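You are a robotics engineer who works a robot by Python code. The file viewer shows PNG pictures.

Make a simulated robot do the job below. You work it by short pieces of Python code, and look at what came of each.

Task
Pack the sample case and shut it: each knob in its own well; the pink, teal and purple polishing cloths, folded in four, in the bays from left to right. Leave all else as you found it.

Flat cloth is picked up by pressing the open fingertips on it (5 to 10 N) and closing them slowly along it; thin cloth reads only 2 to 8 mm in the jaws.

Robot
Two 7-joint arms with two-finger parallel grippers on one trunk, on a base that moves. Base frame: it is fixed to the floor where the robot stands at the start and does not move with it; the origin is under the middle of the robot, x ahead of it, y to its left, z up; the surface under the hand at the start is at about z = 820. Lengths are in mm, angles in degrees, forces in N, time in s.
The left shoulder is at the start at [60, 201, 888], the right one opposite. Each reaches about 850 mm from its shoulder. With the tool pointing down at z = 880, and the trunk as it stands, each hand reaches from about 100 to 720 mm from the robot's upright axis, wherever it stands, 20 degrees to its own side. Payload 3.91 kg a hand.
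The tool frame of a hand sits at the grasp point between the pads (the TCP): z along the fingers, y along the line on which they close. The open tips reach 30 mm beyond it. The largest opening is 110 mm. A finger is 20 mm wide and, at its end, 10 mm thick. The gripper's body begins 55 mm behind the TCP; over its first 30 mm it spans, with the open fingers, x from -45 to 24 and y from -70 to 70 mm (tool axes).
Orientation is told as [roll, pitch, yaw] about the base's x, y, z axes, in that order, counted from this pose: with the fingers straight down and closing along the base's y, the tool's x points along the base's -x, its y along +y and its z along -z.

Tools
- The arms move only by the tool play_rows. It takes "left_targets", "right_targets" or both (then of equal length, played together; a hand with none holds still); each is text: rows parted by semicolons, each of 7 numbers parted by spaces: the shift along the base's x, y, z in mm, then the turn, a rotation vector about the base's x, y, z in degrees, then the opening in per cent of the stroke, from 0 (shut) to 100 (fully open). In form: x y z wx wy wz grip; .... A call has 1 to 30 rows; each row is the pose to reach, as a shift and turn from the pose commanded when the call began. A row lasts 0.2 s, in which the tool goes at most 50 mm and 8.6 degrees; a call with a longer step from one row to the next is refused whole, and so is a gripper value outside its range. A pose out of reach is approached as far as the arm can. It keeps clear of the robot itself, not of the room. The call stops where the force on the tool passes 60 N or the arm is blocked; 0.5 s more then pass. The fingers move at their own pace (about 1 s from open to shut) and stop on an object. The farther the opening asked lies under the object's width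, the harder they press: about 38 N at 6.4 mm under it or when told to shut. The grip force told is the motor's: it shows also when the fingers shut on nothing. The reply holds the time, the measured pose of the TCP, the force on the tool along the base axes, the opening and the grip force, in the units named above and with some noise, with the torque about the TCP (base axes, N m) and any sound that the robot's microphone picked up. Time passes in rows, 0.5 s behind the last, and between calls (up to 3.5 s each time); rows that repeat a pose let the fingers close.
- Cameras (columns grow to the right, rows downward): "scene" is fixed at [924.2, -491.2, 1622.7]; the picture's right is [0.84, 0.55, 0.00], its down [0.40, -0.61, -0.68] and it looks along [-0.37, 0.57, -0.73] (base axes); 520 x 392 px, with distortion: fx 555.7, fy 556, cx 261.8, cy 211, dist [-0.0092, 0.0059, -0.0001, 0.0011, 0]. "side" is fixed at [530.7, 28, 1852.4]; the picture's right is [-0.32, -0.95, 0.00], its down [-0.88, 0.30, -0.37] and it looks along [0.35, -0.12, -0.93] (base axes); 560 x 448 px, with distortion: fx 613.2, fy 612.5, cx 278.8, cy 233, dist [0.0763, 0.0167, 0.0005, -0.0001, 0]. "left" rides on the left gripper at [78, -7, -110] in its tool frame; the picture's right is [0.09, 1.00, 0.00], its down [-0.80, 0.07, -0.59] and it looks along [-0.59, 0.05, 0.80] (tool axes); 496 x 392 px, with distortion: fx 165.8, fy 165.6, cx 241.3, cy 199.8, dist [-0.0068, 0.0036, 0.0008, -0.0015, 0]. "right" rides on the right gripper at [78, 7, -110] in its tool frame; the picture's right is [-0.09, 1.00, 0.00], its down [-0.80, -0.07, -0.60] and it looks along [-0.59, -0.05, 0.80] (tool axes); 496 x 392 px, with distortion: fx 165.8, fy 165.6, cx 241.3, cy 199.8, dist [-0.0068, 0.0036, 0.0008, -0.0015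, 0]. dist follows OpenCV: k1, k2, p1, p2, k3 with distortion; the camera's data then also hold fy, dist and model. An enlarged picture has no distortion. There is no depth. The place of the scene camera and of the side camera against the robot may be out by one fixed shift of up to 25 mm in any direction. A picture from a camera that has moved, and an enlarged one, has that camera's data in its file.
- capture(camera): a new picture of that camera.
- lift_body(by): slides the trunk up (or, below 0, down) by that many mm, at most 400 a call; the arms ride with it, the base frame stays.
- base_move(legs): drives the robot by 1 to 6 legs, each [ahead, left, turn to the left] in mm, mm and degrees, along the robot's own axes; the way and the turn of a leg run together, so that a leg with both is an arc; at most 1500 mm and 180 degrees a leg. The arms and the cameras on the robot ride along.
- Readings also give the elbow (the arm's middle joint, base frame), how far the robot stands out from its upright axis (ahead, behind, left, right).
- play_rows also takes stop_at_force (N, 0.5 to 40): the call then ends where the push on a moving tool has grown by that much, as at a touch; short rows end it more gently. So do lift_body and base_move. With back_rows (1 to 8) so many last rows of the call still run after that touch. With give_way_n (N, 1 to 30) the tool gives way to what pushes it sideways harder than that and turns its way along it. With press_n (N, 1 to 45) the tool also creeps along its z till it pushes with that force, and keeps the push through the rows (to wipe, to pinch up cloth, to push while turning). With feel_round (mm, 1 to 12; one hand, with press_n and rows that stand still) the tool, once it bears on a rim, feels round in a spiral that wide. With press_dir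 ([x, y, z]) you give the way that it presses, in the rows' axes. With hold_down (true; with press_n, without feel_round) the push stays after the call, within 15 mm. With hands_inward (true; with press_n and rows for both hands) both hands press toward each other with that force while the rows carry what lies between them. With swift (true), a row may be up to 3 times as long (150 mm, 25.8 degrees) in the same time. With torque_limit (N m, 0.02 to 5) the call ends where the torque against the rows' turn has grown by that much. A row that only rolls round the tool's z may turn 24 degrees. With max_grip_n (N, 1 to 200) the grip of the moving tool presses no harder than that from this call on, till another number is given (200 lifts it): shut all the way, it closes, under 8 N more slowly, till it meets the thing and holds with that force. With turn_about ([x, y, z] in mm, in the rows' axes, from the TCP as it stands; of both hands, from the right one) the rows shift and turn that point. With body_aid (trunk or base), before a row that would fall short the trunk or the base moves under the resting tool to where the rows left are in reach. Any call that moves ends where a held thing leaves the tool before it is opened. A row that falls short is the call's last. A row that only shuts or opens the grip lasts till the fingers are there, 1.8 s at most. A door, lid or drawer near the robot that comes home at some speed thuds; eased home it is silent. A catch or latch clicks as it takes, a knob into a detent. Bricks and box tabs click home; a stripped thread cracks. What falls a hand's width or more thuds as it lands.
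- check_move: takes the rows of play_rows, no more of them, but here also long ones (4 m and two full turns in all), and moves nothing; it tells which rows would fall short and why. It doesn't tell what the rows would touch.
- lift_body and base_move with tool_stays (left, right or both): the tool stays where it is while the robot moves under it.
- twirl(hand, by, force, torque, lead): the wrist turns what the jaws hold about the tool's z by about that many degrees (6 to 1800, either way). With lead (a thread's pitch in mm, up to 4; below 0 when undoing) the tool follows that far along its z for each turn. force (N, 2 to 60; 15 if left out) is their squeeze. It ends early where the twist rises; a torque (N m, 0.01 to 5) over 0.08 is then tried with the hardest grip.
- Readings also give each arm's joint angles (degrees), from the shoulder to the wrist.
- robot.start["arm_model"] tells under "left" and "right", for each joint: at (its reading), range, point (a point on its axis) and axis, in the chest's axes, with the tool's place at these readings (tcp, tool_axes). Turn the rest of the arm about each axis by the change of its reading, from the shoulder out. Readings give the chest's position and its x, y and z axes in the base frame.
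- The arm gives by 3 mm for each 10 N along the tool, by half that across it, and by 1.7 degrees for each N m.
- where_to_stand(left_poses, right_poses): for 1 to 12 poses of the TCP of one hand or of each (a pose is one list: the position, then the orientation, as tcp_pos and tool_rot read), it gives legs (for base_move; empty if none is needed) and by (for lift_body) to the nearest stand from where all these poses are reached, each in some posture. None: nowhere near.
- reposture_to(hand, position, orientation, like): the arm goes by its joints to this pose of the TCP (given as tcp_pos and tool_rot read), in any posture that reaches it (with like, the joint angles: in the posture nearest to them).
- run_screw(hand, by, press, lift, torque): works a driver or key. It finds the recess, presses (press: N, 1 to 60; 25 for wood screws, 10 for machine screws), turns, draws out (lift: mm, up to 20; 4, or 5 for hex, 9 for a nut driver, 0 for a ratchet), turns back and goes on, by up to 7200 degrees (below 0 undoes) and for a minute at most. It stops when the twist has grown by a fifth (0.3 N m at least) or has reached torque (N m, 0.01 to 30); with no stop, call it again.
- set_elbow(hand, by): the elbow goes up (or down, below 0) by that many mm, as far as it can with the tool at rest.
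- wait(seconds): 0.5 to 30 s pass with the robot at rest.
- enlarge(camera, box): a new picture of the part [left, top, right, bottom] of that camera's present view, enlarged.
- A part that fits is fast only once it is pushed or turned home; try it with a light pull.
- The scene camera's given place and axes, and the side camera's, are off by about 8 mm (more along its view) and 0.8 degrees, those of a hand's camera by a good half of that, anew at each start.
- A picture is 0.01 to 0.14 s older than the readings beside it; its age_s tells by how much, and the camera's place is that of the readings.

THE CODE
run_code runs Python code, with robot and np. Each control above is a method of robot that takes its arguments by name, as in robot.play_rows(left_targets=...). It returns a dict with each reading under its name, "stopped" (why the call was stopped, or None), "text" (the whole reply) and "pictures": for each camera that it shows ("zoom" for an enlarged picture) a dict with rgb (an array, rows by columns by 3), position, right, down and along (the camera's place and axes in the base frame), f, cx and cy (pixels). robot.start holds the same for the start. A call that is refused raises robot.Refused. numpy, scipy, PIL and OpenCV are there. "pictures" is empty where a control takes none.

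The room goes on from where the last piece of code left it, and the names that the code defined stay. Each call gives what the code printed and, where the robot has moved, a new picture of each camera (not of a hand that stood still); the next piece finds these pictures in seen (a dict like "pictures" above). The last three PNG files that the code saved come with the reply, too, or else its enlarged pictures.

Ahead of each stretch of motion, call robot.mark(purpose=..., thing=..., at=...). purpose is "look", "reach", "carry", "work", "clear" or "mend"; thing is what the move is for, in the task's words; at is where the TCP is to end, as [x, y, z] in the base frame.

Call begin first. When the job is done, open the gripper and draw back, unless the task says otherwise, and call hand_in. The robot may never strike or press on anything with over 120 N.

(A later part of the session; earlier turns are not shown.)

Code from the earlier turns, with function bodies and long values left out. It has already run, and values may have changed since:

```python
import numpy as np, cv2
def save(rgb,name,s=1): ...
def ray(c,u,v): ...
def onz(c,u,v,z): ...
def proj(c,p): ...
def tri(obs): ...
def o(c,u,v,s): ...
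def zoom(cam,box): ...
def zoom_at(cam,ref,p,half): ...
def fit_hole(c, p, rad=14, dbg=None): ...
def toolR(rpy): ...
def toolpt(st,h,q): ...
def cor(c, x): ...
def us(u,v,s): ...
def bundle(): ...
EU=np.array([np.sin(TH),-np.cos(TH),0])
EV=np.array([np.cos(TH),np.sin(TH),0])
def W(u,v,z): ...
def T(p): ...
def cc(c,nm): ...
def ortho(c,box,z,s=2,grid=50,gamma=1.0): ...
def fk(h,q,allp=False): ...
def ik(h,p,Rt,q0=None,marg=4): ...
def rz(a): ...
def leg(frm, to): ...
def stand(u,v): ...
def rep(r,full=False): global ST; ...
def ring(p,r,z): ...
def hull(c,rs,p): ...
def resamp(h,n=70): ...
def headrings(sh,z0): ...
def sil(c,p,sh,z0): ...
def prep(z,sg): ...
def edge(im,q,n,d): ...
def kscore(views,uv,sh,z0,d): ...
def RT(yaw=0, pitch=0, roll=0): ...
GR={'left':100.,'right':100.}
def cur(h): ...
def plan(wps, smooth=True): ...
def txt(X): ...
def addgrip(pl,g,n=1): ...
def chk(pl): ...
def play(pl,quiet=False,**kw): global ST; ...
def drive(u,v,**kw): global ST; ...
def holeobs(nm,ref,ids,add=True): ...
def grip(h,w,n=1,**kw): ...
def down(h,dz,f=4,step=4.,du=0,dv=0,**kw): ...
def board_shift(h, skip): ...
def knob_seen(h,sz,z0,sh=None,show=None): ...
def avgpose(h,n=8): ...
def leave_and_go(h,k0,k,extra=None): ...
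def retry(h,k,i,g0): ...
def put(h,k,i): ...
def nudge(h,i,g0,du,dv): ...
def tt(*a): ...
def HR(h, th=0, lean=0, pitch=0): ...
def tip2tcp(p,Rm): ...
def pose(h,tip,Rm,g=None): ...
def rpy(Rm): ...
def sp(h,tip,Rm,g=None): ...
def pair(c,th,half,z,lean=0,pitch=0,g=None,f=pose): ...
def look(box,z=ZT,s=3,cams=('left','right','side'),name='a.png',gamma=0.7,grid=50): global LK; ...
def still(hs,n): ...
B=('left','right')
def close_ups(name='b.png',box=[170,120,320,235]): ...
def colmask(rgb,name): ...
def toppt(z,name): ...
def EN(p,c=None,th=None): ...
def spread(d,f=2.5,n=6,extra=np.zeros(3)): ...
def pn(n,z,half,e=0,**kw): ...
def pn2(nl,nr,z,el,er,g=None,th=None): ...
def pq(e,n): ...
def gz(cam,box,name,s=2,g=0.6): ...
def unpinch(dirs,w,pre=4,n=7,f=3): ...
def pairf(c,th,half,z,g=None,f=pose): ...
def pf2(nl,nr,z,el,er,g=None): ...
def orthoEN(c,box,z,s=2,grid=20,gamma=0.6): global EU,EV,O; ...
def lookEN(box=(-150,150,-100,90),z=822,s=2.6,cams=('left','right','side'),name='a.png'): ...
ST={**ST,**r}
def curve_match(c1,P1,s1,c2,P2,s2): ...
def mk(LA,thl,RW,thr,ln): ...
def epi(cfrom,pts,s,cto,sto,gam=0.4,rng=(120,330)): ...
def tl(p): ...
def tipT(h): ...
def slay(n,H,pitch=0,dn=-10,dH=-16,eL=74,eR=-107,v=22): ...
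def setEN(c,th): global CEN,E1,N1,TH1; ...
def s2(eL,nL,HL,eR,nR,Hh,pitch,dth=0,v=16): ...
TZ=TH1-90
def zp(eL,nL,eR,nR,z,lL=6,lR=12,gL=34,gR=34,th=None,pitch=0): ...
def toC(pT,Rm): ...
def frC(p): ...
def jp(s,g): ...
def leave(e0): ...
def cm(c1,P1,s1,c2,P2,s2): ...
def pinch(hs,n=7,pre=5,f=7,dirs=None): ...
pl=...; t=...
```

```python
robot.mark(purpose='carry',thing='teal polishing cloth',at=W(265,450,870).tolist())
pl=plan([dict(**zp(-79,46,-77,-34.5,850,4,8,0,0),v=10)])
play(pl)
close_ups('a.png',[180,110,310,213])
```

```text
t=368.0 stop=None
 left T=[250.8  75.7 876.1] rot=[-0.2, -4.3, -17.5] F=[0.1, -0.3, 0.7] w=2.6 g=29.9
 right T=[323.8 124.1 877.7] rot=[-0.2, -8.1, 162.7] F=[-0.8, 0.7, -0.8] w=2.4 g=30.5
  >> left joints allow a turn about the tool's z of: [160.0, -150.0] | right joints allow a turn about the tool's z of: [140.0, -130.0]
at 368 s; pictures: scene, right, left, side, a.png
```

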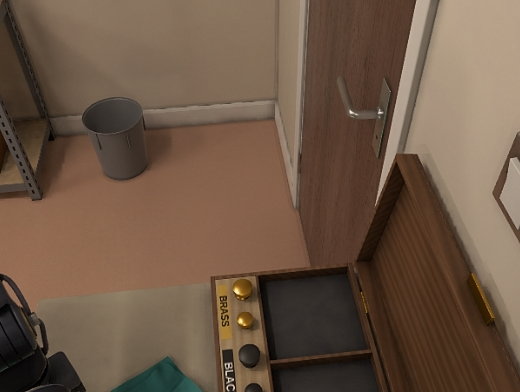

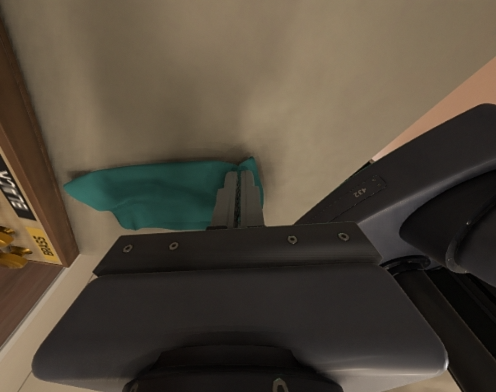

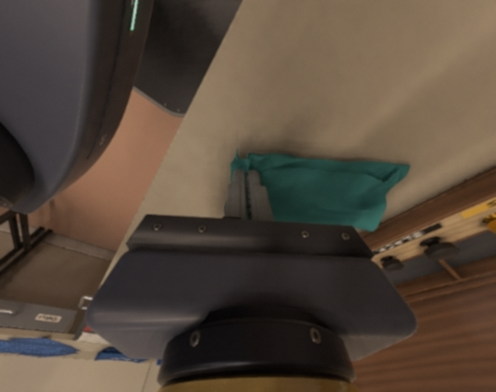

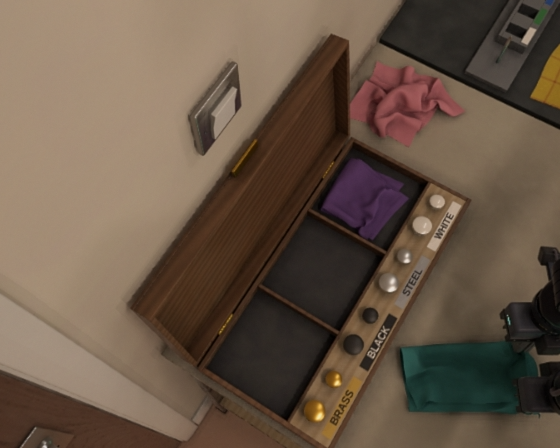

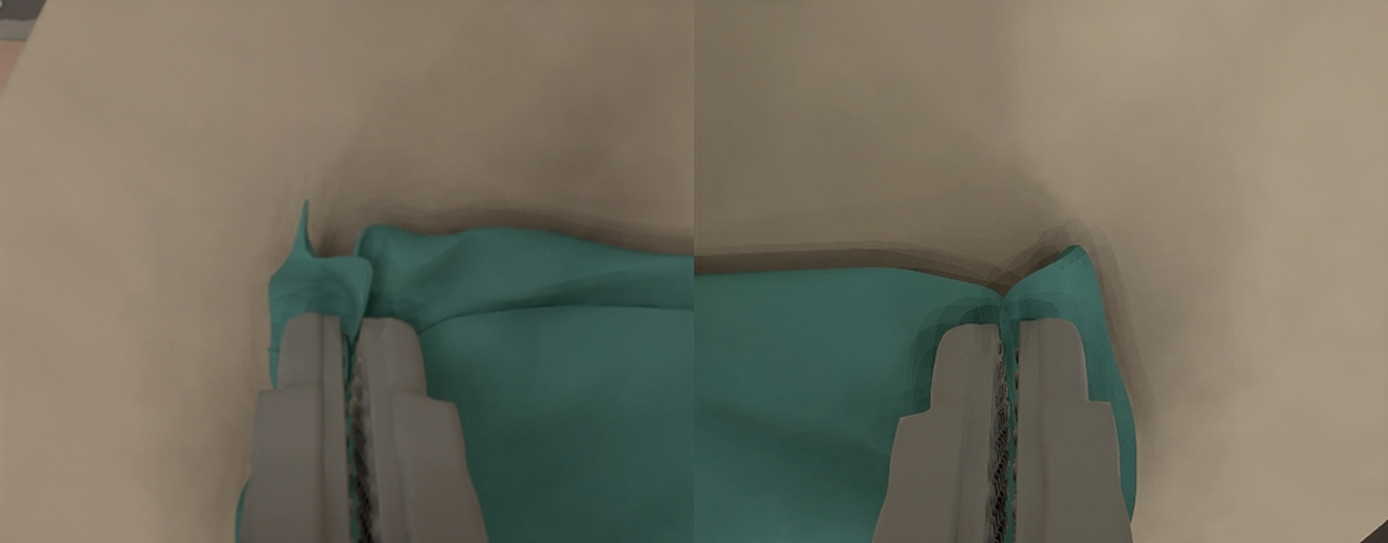

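```python
HF=40.2
def pr(u,v,z,pitch=0,th=0,g=0,lL=6,lR=8,dz=0,f=pose,hf=None):
    hf=HF if hf is None else hf
    e=np.array([np.cos(np.radians(th)),np.sin(np.radians(th))]); c=np.array([u,v],float)
    return dict(left=f('left',(*(c-e*hf),z+dz/2),HR('left',th,lL,pitch),g),right=f('right',(*(c+e*hf),z-dz/2),HR('right',th,lR,pitch),g))
pl=plan([dict(**pr(*pq(-62,6),900,0,TZ,lL=5),v=22),dict(**pr(*pq(-15,6),1000,2,TZ-6),v=34),dict(**pr(236,215,1080,6,8),v=36),dict(**pr(231,280,1098,10,0),v=30)])
sh=np.array([-39,-22,0.])
t=chk(plan([dict(**pr(*pq(-62,6),900,0,TZ,lL=5),v=22),dict(**pr(*pq(-15,6),1000,2,TZ-6),v=34),dict(**pr(236,215,1080,6,8),v=36),dict(**pr(231,280,1098,10,0),v=30)]+
   [dict(**pr(269,v,z,p,f=sp)) for v,z,p in [(392,1095,14),(394,1034,12),(419,1013,16),(472,975,24),(523,927,34),(500,913,26),(472,888,15),(455,860,6),(449,840,0)]])); print(t)
if 'every row' in t:
    play(pl,quiet=True)
    drive(305,-229)
    pl=plan([dict(**pr(269,385,1094,14),v=24),dict(**pr(269,398,1060,13),v=16)])
    print(chk(pl)); play(pl)
```

```text
every row is in reach
  >> left joints allow a turn about the tool's z of: [120.0, -150.0] | right joints allow a turn about the tool's z of: [150.0, -120.0]
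t=372.8 stop=None
 left T=[ 228.1  294.7 1127.3] rot=[10.1, -5.9, -50.7] F=[-0.2, -0.1, 0.4] w=2.6 g=29.4
 right T=[ 314.   294.9 1126.3] rot=[-10.0, -7.6, 131.6] F=[0.7, 0.4, 0.0] w=2.4 g=30.4
 base [ 305. -228.    0.] 40.1
every row is in reach
t=375.7 stop=None
 left T=[ 226.7  391.9 1090.3] rot=[13.3, -6.1, -51.4] F=[0.7, -0.7, 0.3] w=2.6 g=29.3
 right T=[ 312.7  392.6 1090.2] rot=[-13.3, -7.7, 132.1] F=[-0.1, 0.0, 0.5] w=2.4 g=30.2
  >> left joints allow a turn about the tool's z of: [110.0, -150.0] | right joints allow a turn about the tool's z of: [150.0, -110.0]
at 376 s; pictures: scene, right, left, side
```

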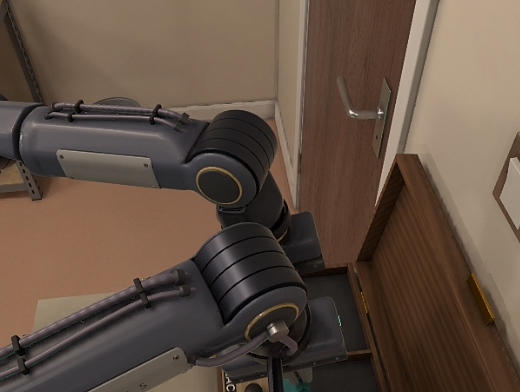

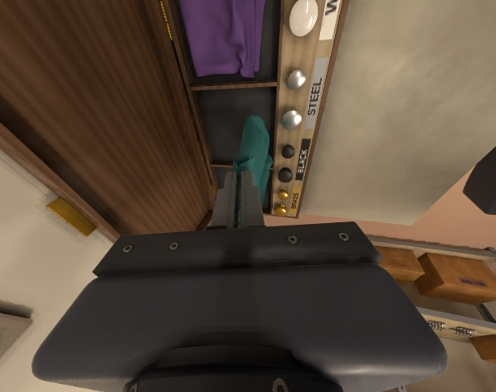

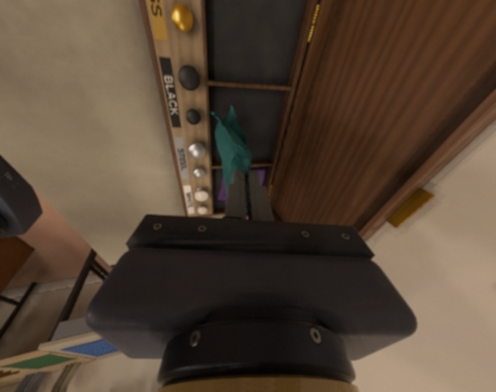

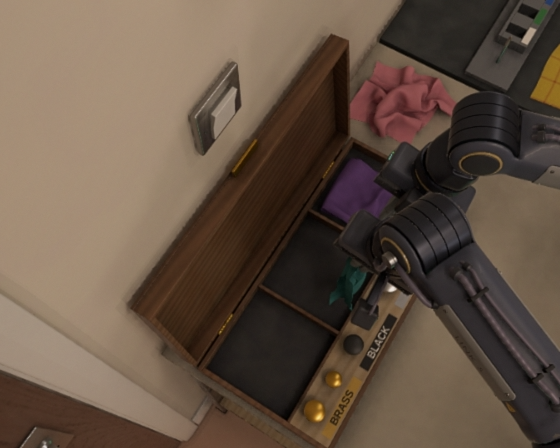

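```python
zl=gz('left',[190,90,290,190],'a.png',2.2,0.4)
zr=gz('right',[205,100,305,210],'b.png',2.2,0.4)
zs=gz('side',[315,250,385,320],'c.png',2,0.4)
```

```text
at 376 s; pictures: a.png, b.png, c.png
```

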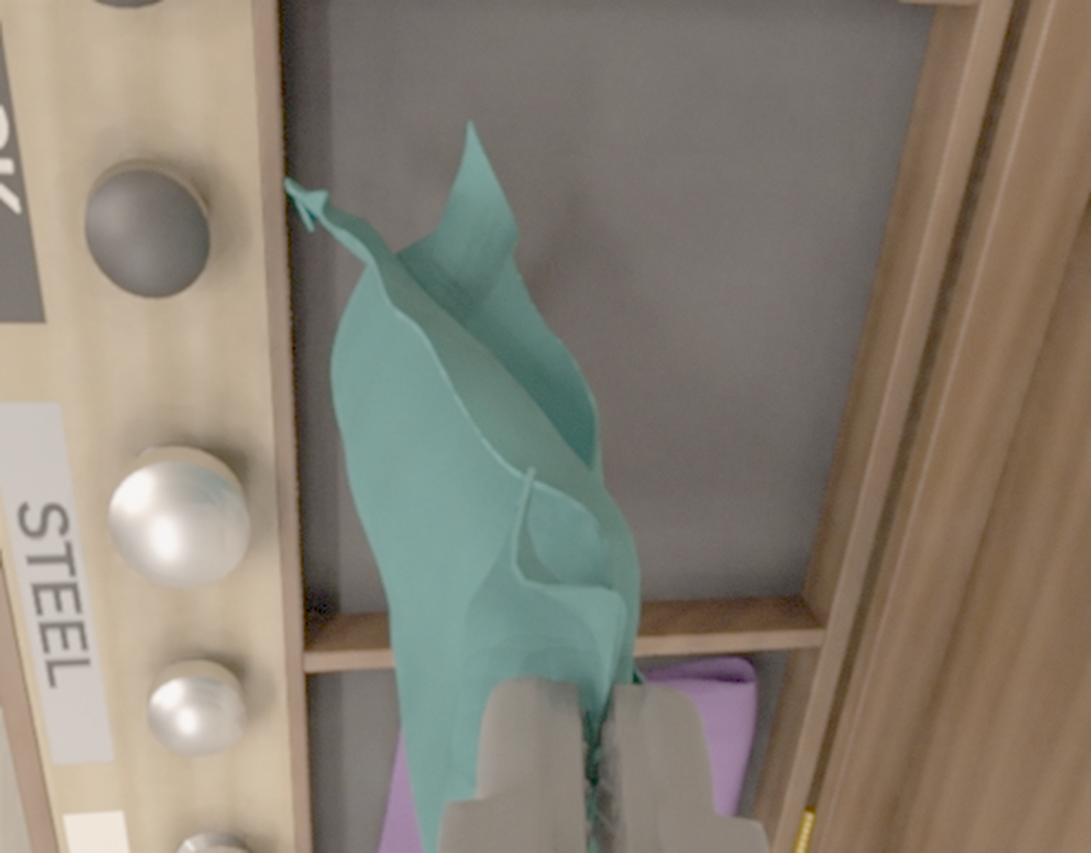

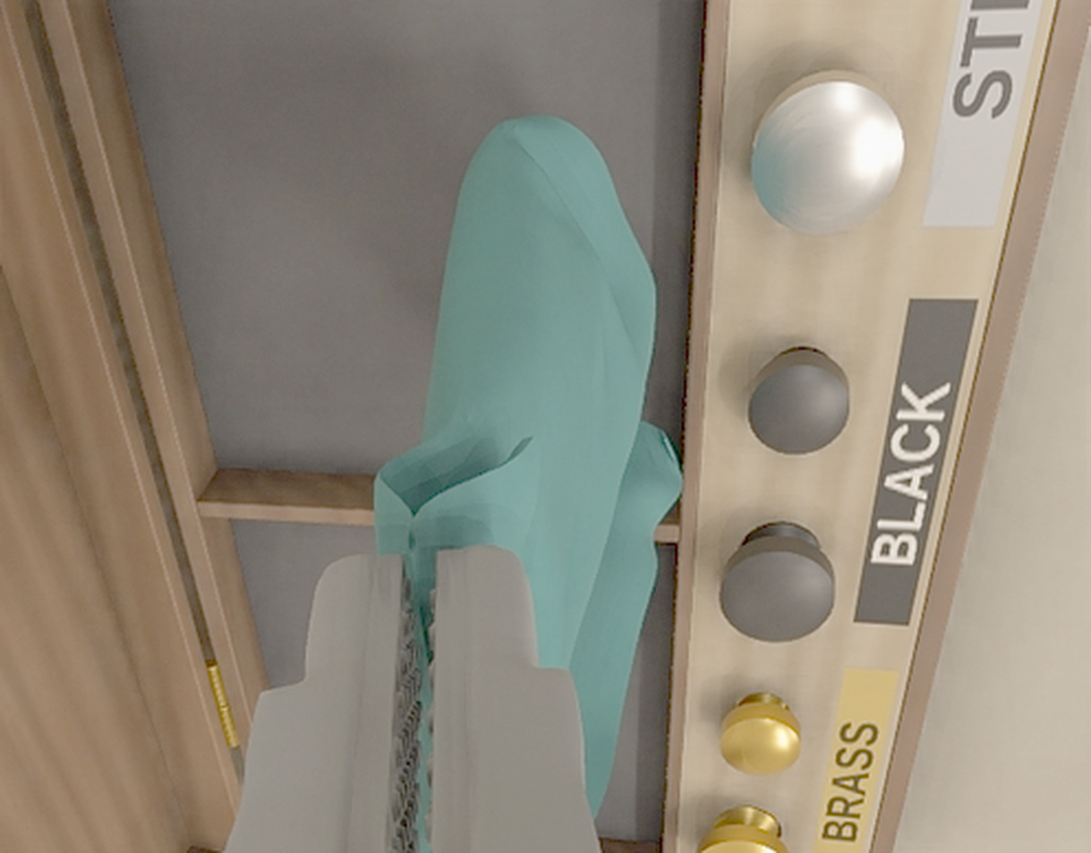

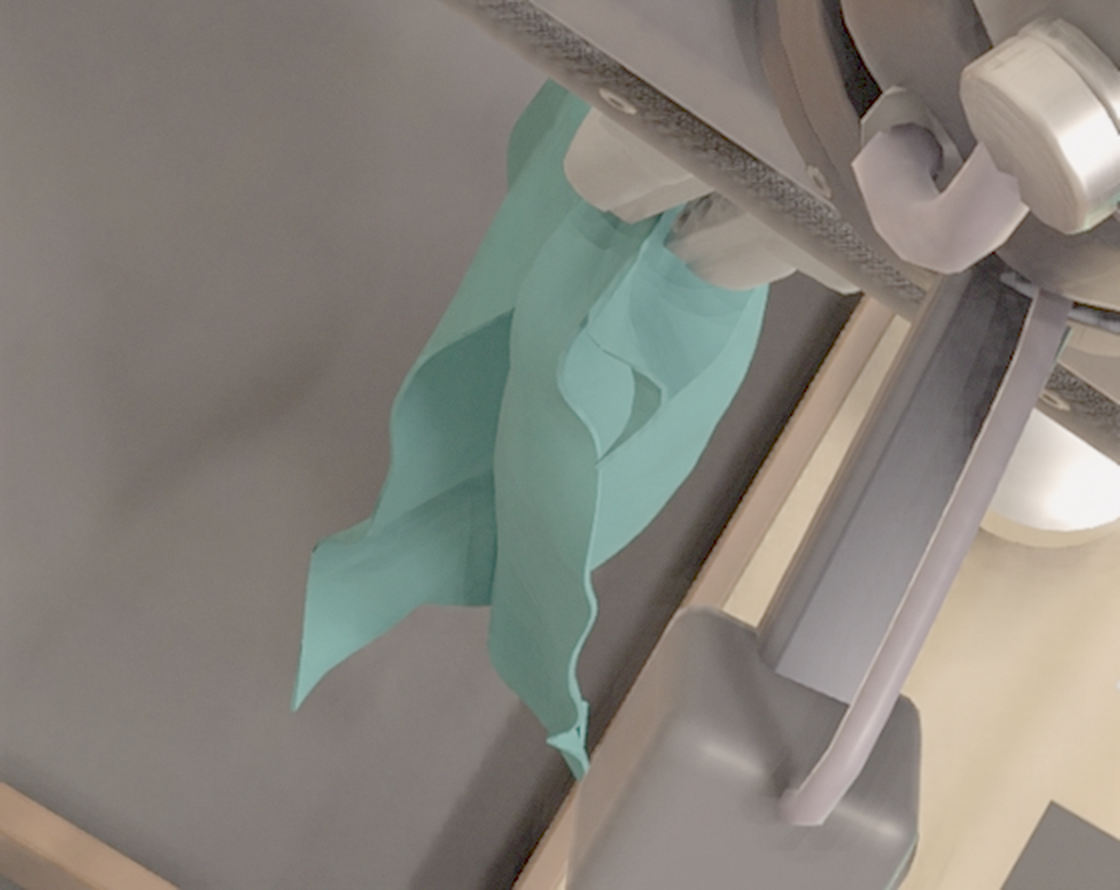

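```python
cd=cc(zs,'side'); cr=cc(zr,'right'); cl=cc(zl,'left')
print('A',tt(o(cl,470,122,2.2),o(cd,296,710,2)))
print('A ridge',tt(o(cl,518,238,2.2),o(cd,314,550,2)))
print('A valley',tt(o(cl,400,253,2.2),o(cd,440,603,2)))
print('K',tt(o(cl,288,182,2.2),o(cd,585,775,2)), tt(o(cl,288,182,2.2),o(cr,650,423,2.2)))
print('K tip',tt(o(cl,325,195,2.2),o(cd,550,740,2)))
for q in [(545,117),(655,290),(465,180)]: print(q,[T(onz(*o(cr,*q,2.2),z)).round() for z in (850,865,880)])
for q in [(335,360),(395,620)]: print(q,[T(onz(*o(cl,*q,2.2),z)).round() for z in (850,865,880)])
```

```text
A (array([207.2, 418.3, 870.3]), [0.1, 0.1])
A ridge (array([222.5, 425.6, 889.2]), [1.1, 1.1])
A valley (array([247. , 412.3, 818.3]), [2.1, 2.1])
K (array([226.6, 383. , 844.9]), [0.1, 0.1]) (array([222.2, 387.6, 861.2]), [5.9, 5.9])
K tip (array([221.4, 388.4, 870.4]), [0.3, 0.3])
(545, 117) [array([297., 422., 850.]), array([302., 420., 865.]), array([307., 417., 880.])]
(655, 290) [array([254., 394., 850.]), array([261., 393., 865.]), array([268., 392., 880.])]
(465, 180) [array([282., 444., 850.]), array([288., 440., 865.]), array([293., 436., 880.])]
(335, 360) [array([264., 392., 850.]), array([258., 390., 865.]), array([252., 389., 880.])]
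(395, 620) [array([334., 407., 850.]), array([325., 405., 865.]), array([317., 403., 880.])]
at 376 s; pictures: none, as the robot has not moved
```

```python
robot.mark(purpose='work',thing='teal polishing cloth',at=W(269,451,870).tolist())
pl=plan([dict(**pr(269,388,1054,13),v=10),dict(**pr(269,393,1039,13),v=12),dict(**pr(269,416,1020,16),v=14),dict(**pr(269,468,980,24),v=18),dict(**pr(269,520,930,33),v=18)])
t=chk(pl); print(t)
if 'every row' in t:
    play(pl)
    look((165,365,365,565),828,2.8,cams=('left','right','side'))
    close_ups('b.png',[120,60,330,225])
```

```text
every row is in reach
t=379.3 stop=None
 left T=[225.2 504.  954.7] rot=[32.8, -4.6, -53.4] F=[-0.5, 0.0, -0.7] w=2.3 g=28.8
 right T=[312.3 504.2 955.1] rot=[-33.0, -6.7, 134.0] F=[0.4, 0.2, 0.5] w=2.4 g=30.3
  >> left joints allow a turn about the tool's z of: [110.0, -150.0] | right joints allow a turn about the tool's z of: [150.0, -110.0]
at 379 s; pictures: scene, right, left, side, a.png, b.png
```

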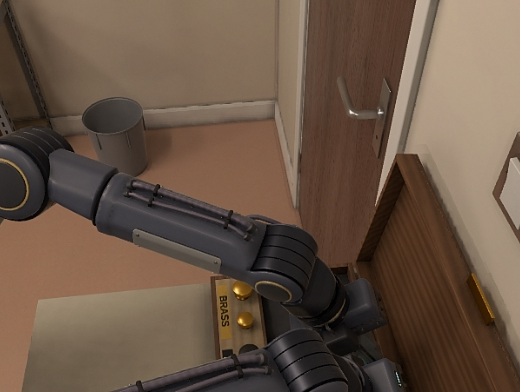

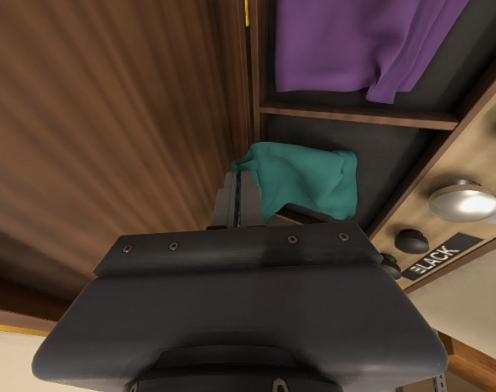

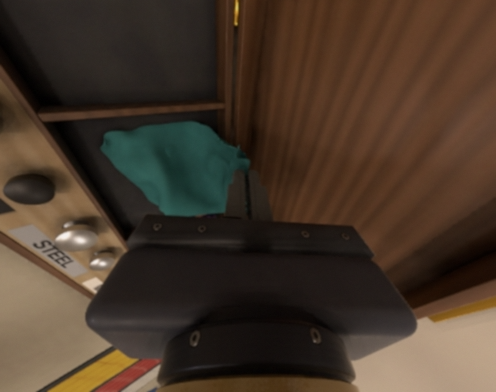

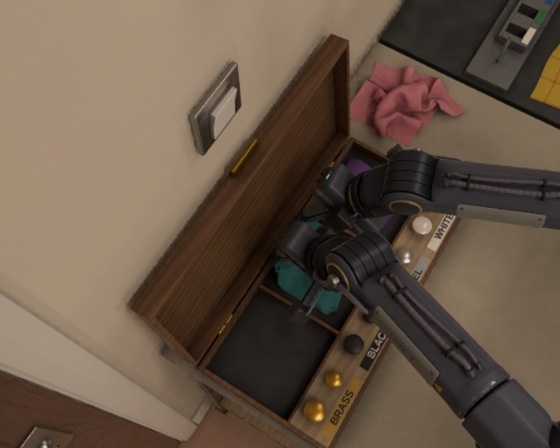

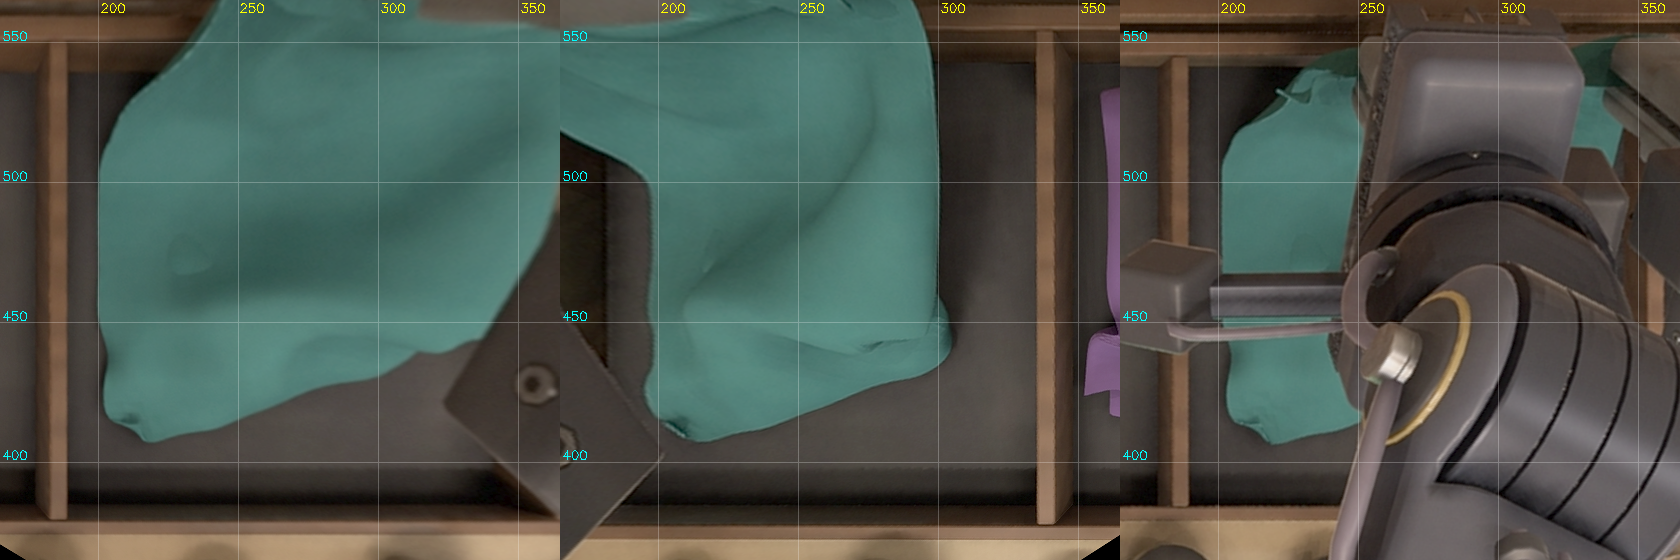

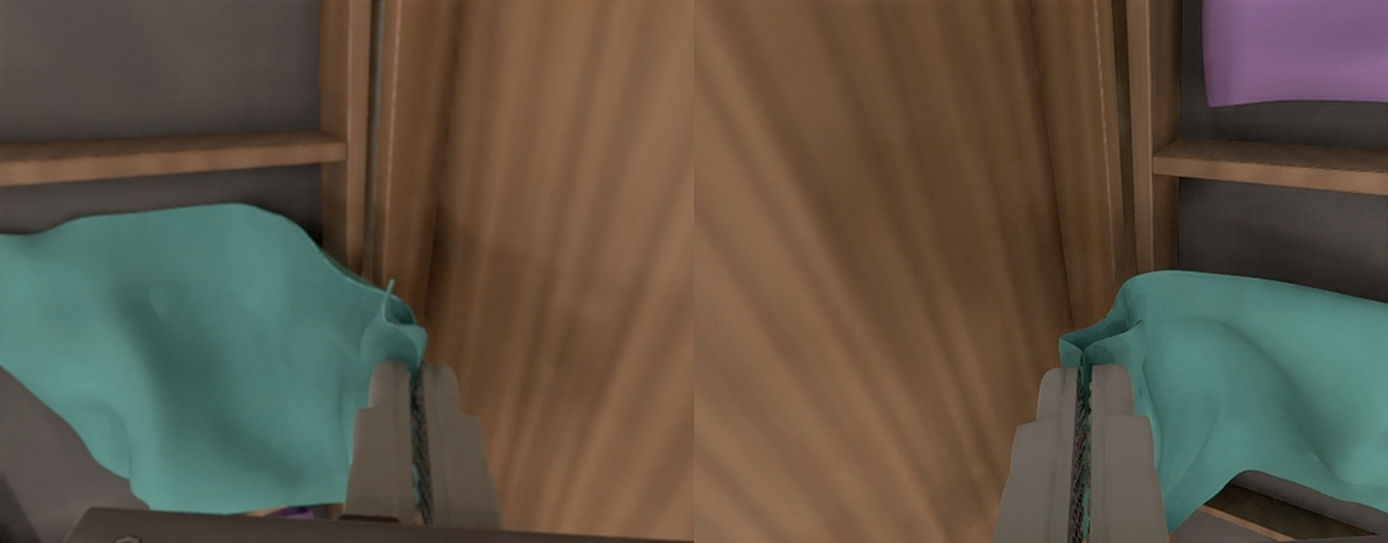

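```python
zl=gz('left',[90,105,230,216],'a.png',2.4,0.4)
zr=gz('right',[240,125,370,228],'b.png',2.4,0.4)
zs=gz('side',[265,250,355,322],'c.png',2,0.4)
```

```text
at 379 s; pictures: a.png, b.png, c.png
```

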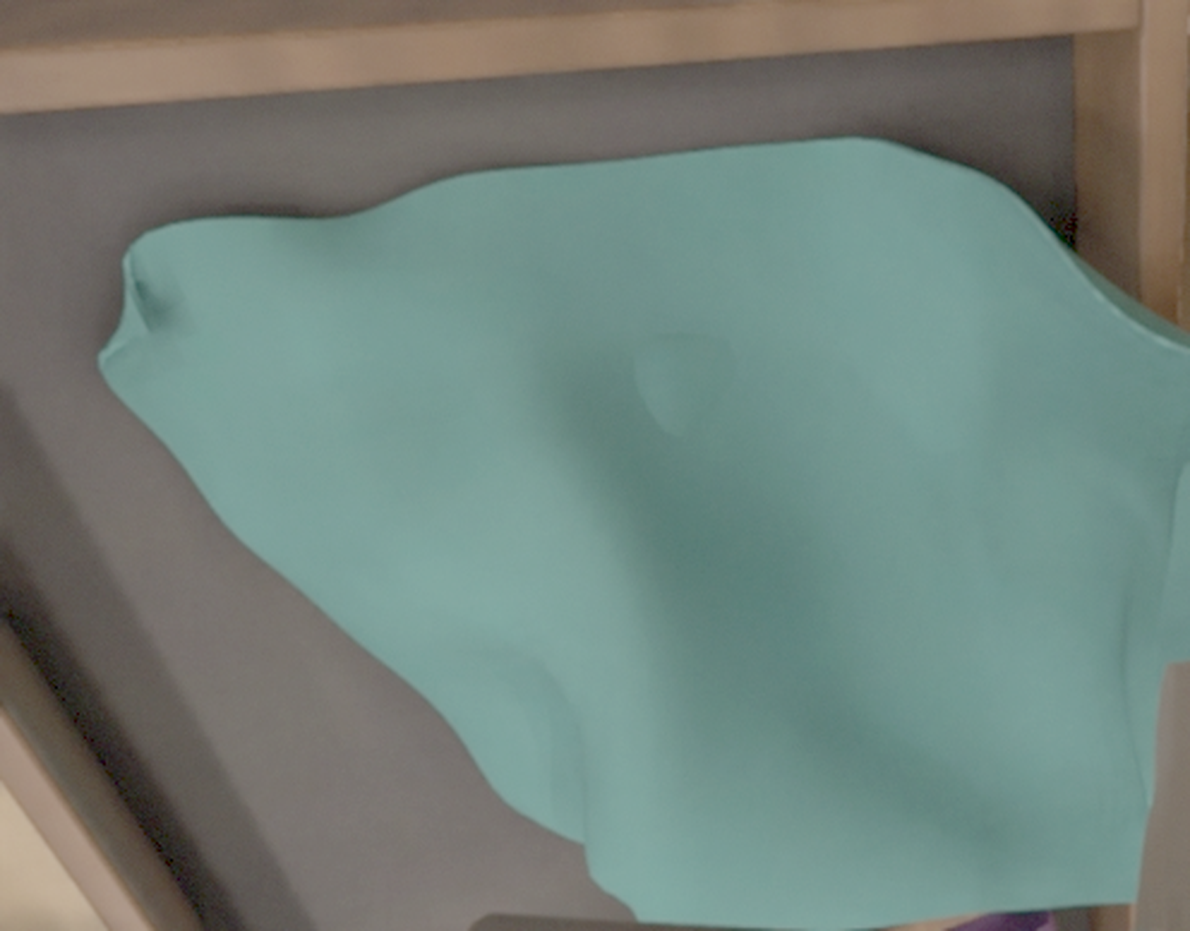

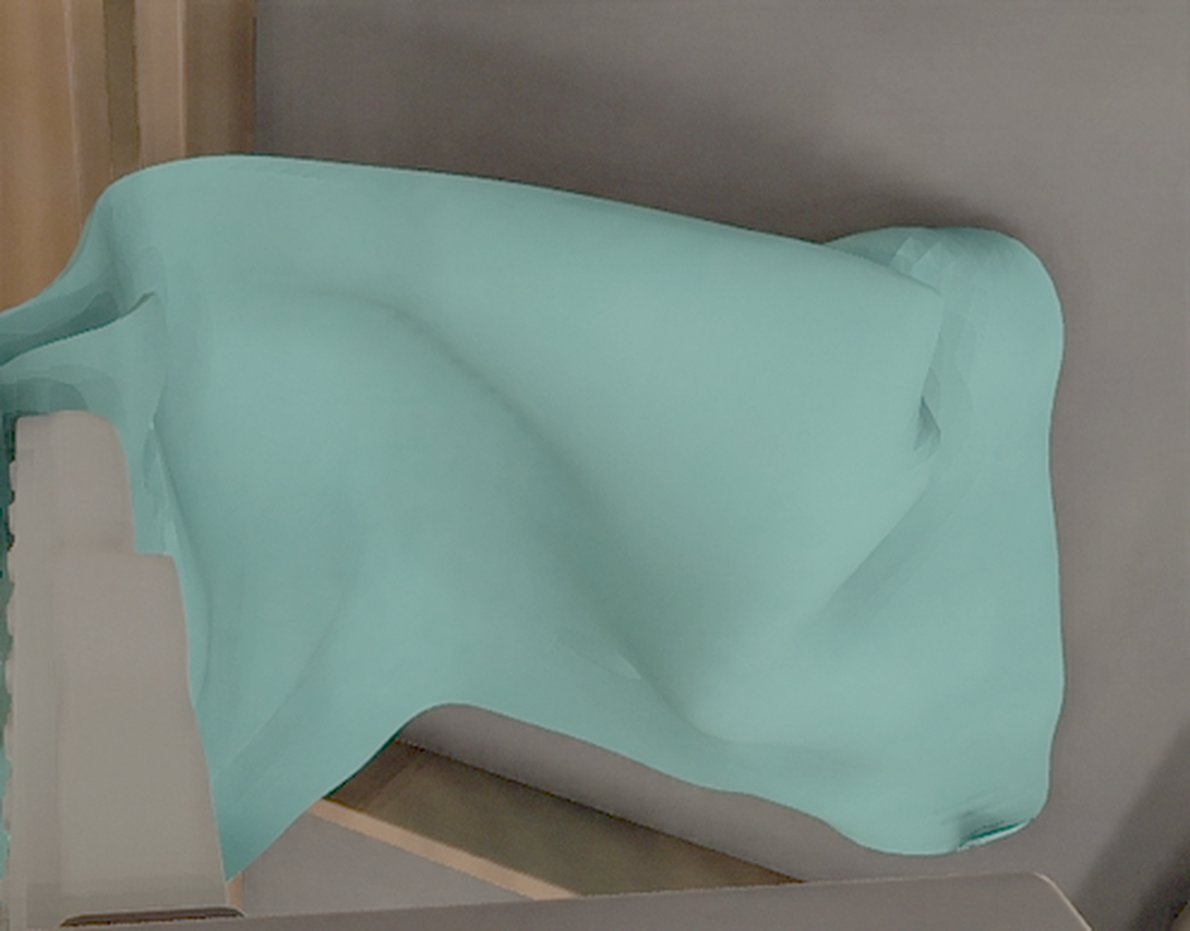

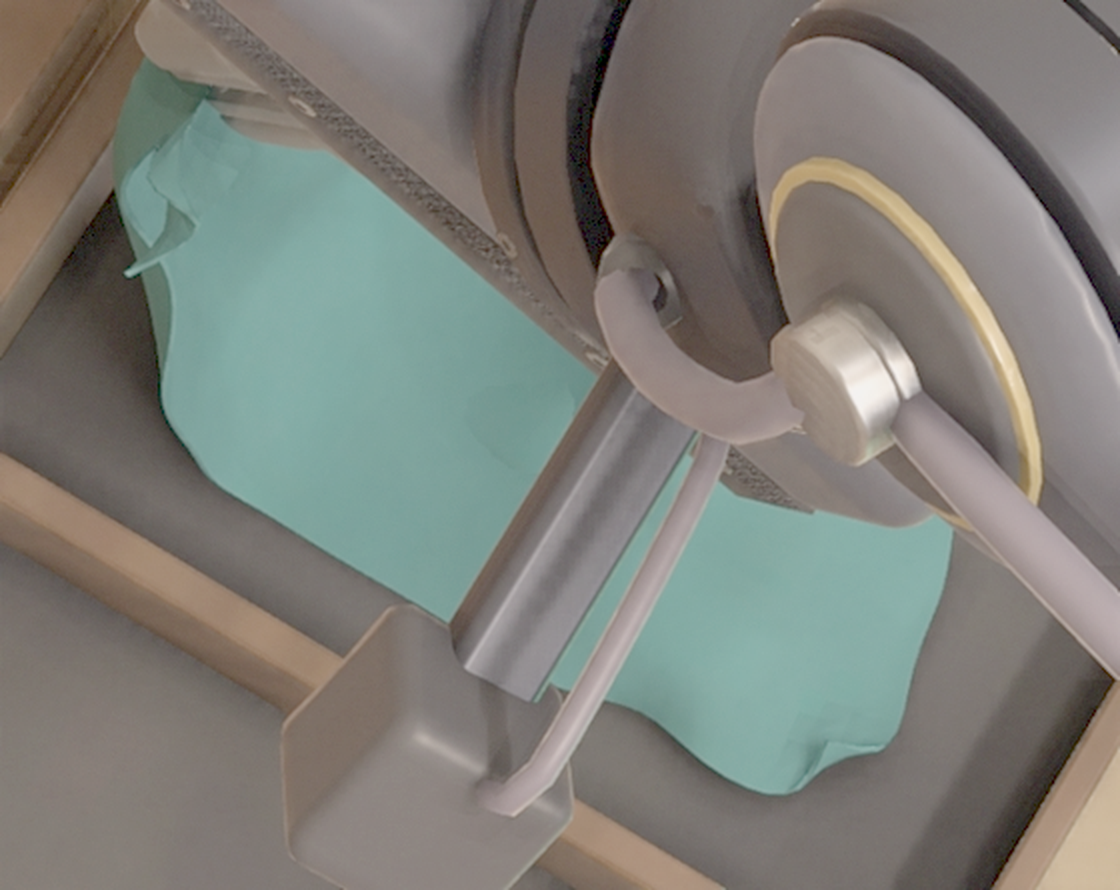

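```python
P=[(475,988,25,24),(428,1052,17,28),(385,1094,13,28),(305,1094,9,30),(268,1072,7,22),(260,1042,7,16),(330,1040,10,20),(385,1014,14,20),(440,974,21,20),(482,941,28,18),(520,929,33,14)]
pl=plan([dict(**pr(269,v,z,p),v=s) for v,z,p,s in P])
t=chk(pl); print(len(pl['left']),t)
if 'every row' in t:
    robot.mark(purpose='mend',thing='teal polishing cloth',at=W(269,504,955).tolist())
    play(pl)
    look((165,365,335,565),828,2.6,cams=('left','right','side'))
    zl=gz('left',[40,90,240,230],'b.png',2.2,0.4)
    zr=gz('right',[235,110,425,250],'c.png',2.2,0.4)
```

```text
32 every row is in reach
t=386.8 stop=None
 left T=[227.3 504.7 954. ] rot=[33.4, -5.5, -53.2] F=[-0.9, 0.0, 0.3] w=2.3 g=28.9
 right T=[313.8 503.6 952.5] rot=[-33.2, -6.9, 134.4] F=[0.9, -0.5, -0.6] w=2.4 g=30.6
  >> left joints allow a turn about the tool's z of: [110.0, -150.0] | right joints allow a turn about the tool's z of: [150.0, -110.0]
at 387 s; pictures: scene, side, a.png, b.png, c.png
```

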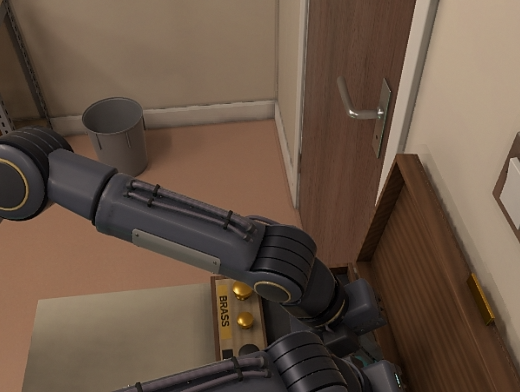

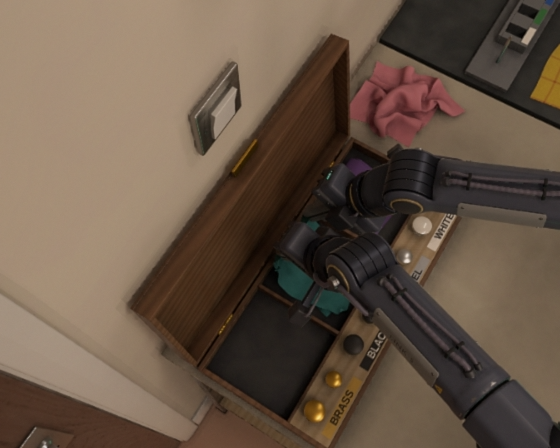

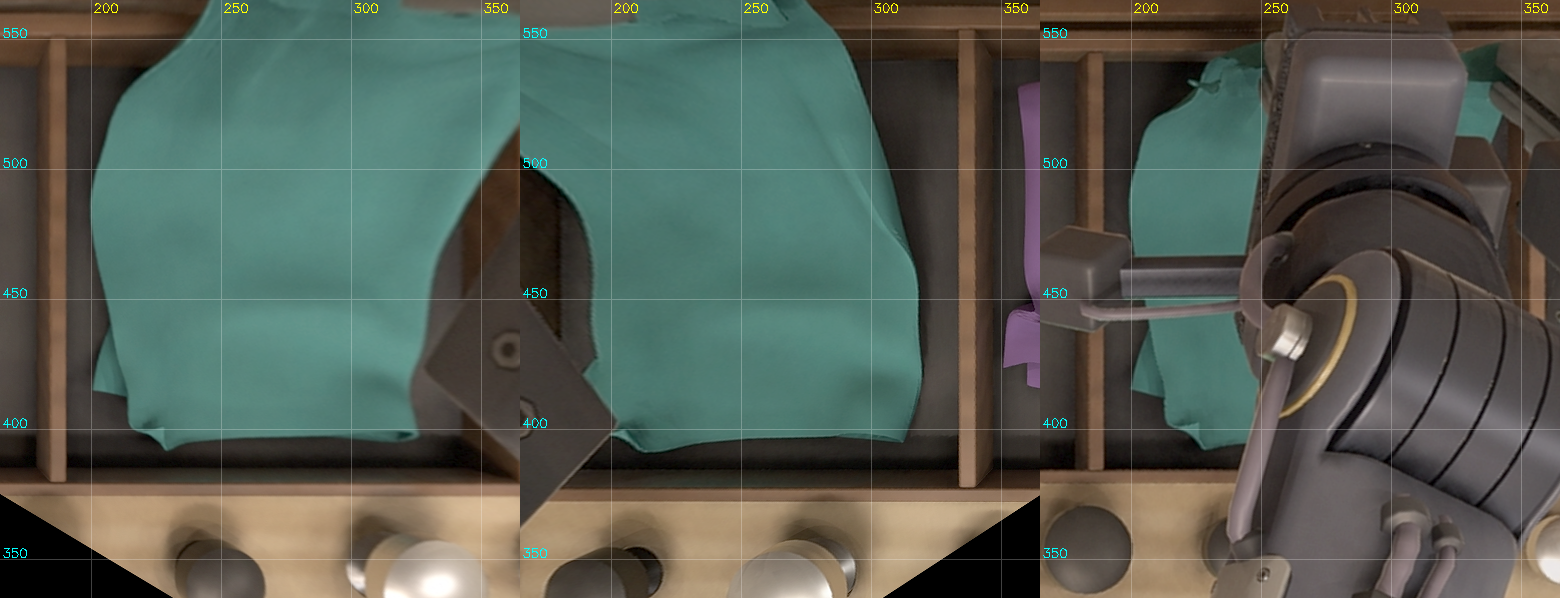

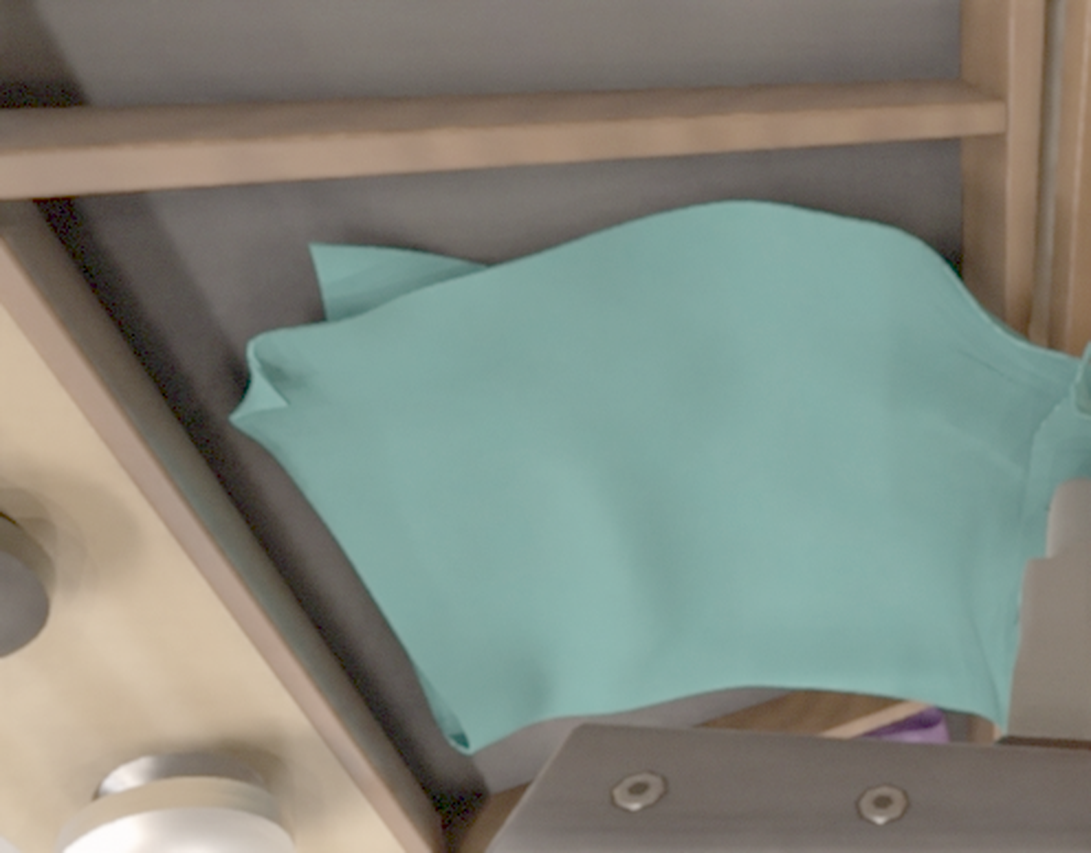

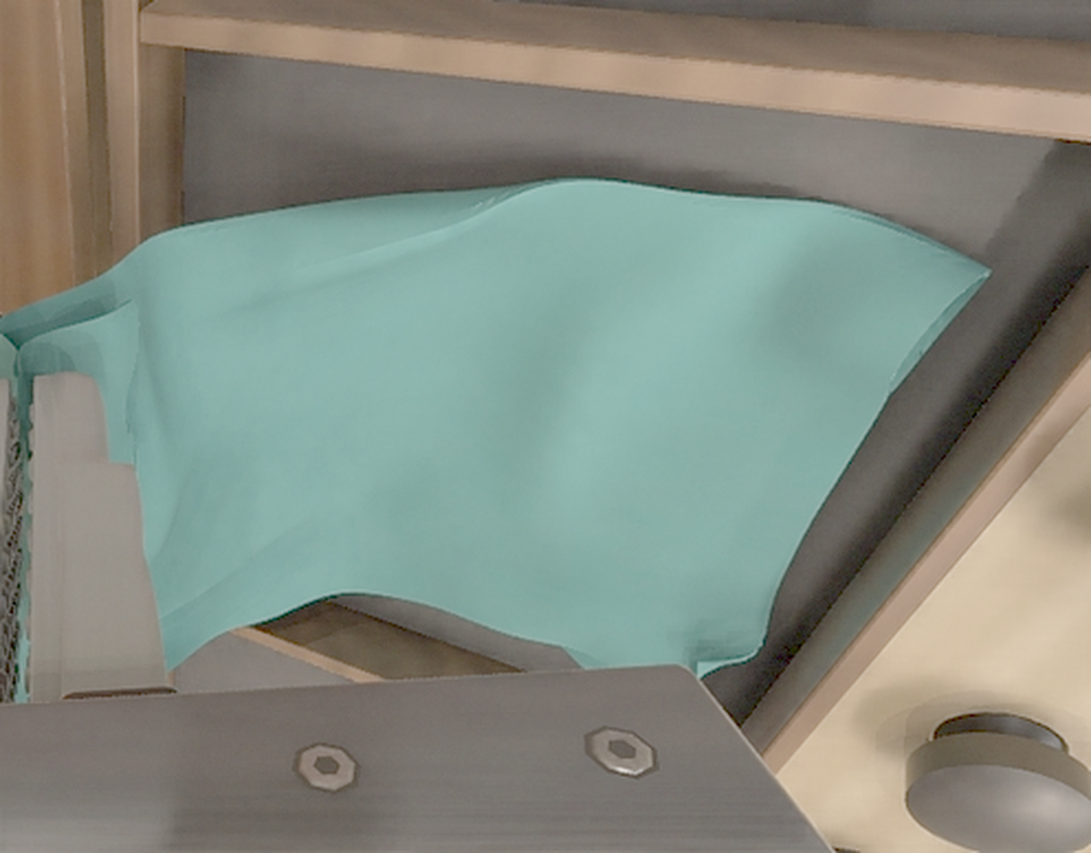

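```python
robot.mark(purpose='work',thing='teal polishing cloth',at=W(263,446,866).tolist())
pl=plan([dict(**pr(268,498,914,26),v=14,w=5),dict(**pr(266,470,888,15),v=16,w=5),dict(**pr(264,452,861,6),v=14,w=5),dict(**pr(263,446,841,0),v=10)])
t=chk(pl); print(len(pl['left']),t)
if 'every row' in t:
    play(pl)
    look((165,365,365,565),832,2.8,cams=('left','right','side'))
    close_ups('b.png',[150,100,330,235])
```

```text
11 every row is in reach
t=389.6 stop=None
 left T=[218.3 445.4 870.8] rot=[-0.3, -5.7, -50.2] F=[-0.2, 0.0, 0.1] w=2.3 g=28.8
 right T=[307.4 445.1 872.5] rot=[-0.1, -8.2, 129.8] F=[0.1, 0.1, 1.1] w=2.6 g=29.7
  >> left joints allow a turn about the tool's z of: [100.0, -150.0] | right joints allow a turn about the tool's z of: [150.0, -100.0]
at 390 s; pictures: scene, right, left, side, a.png, b.png
```

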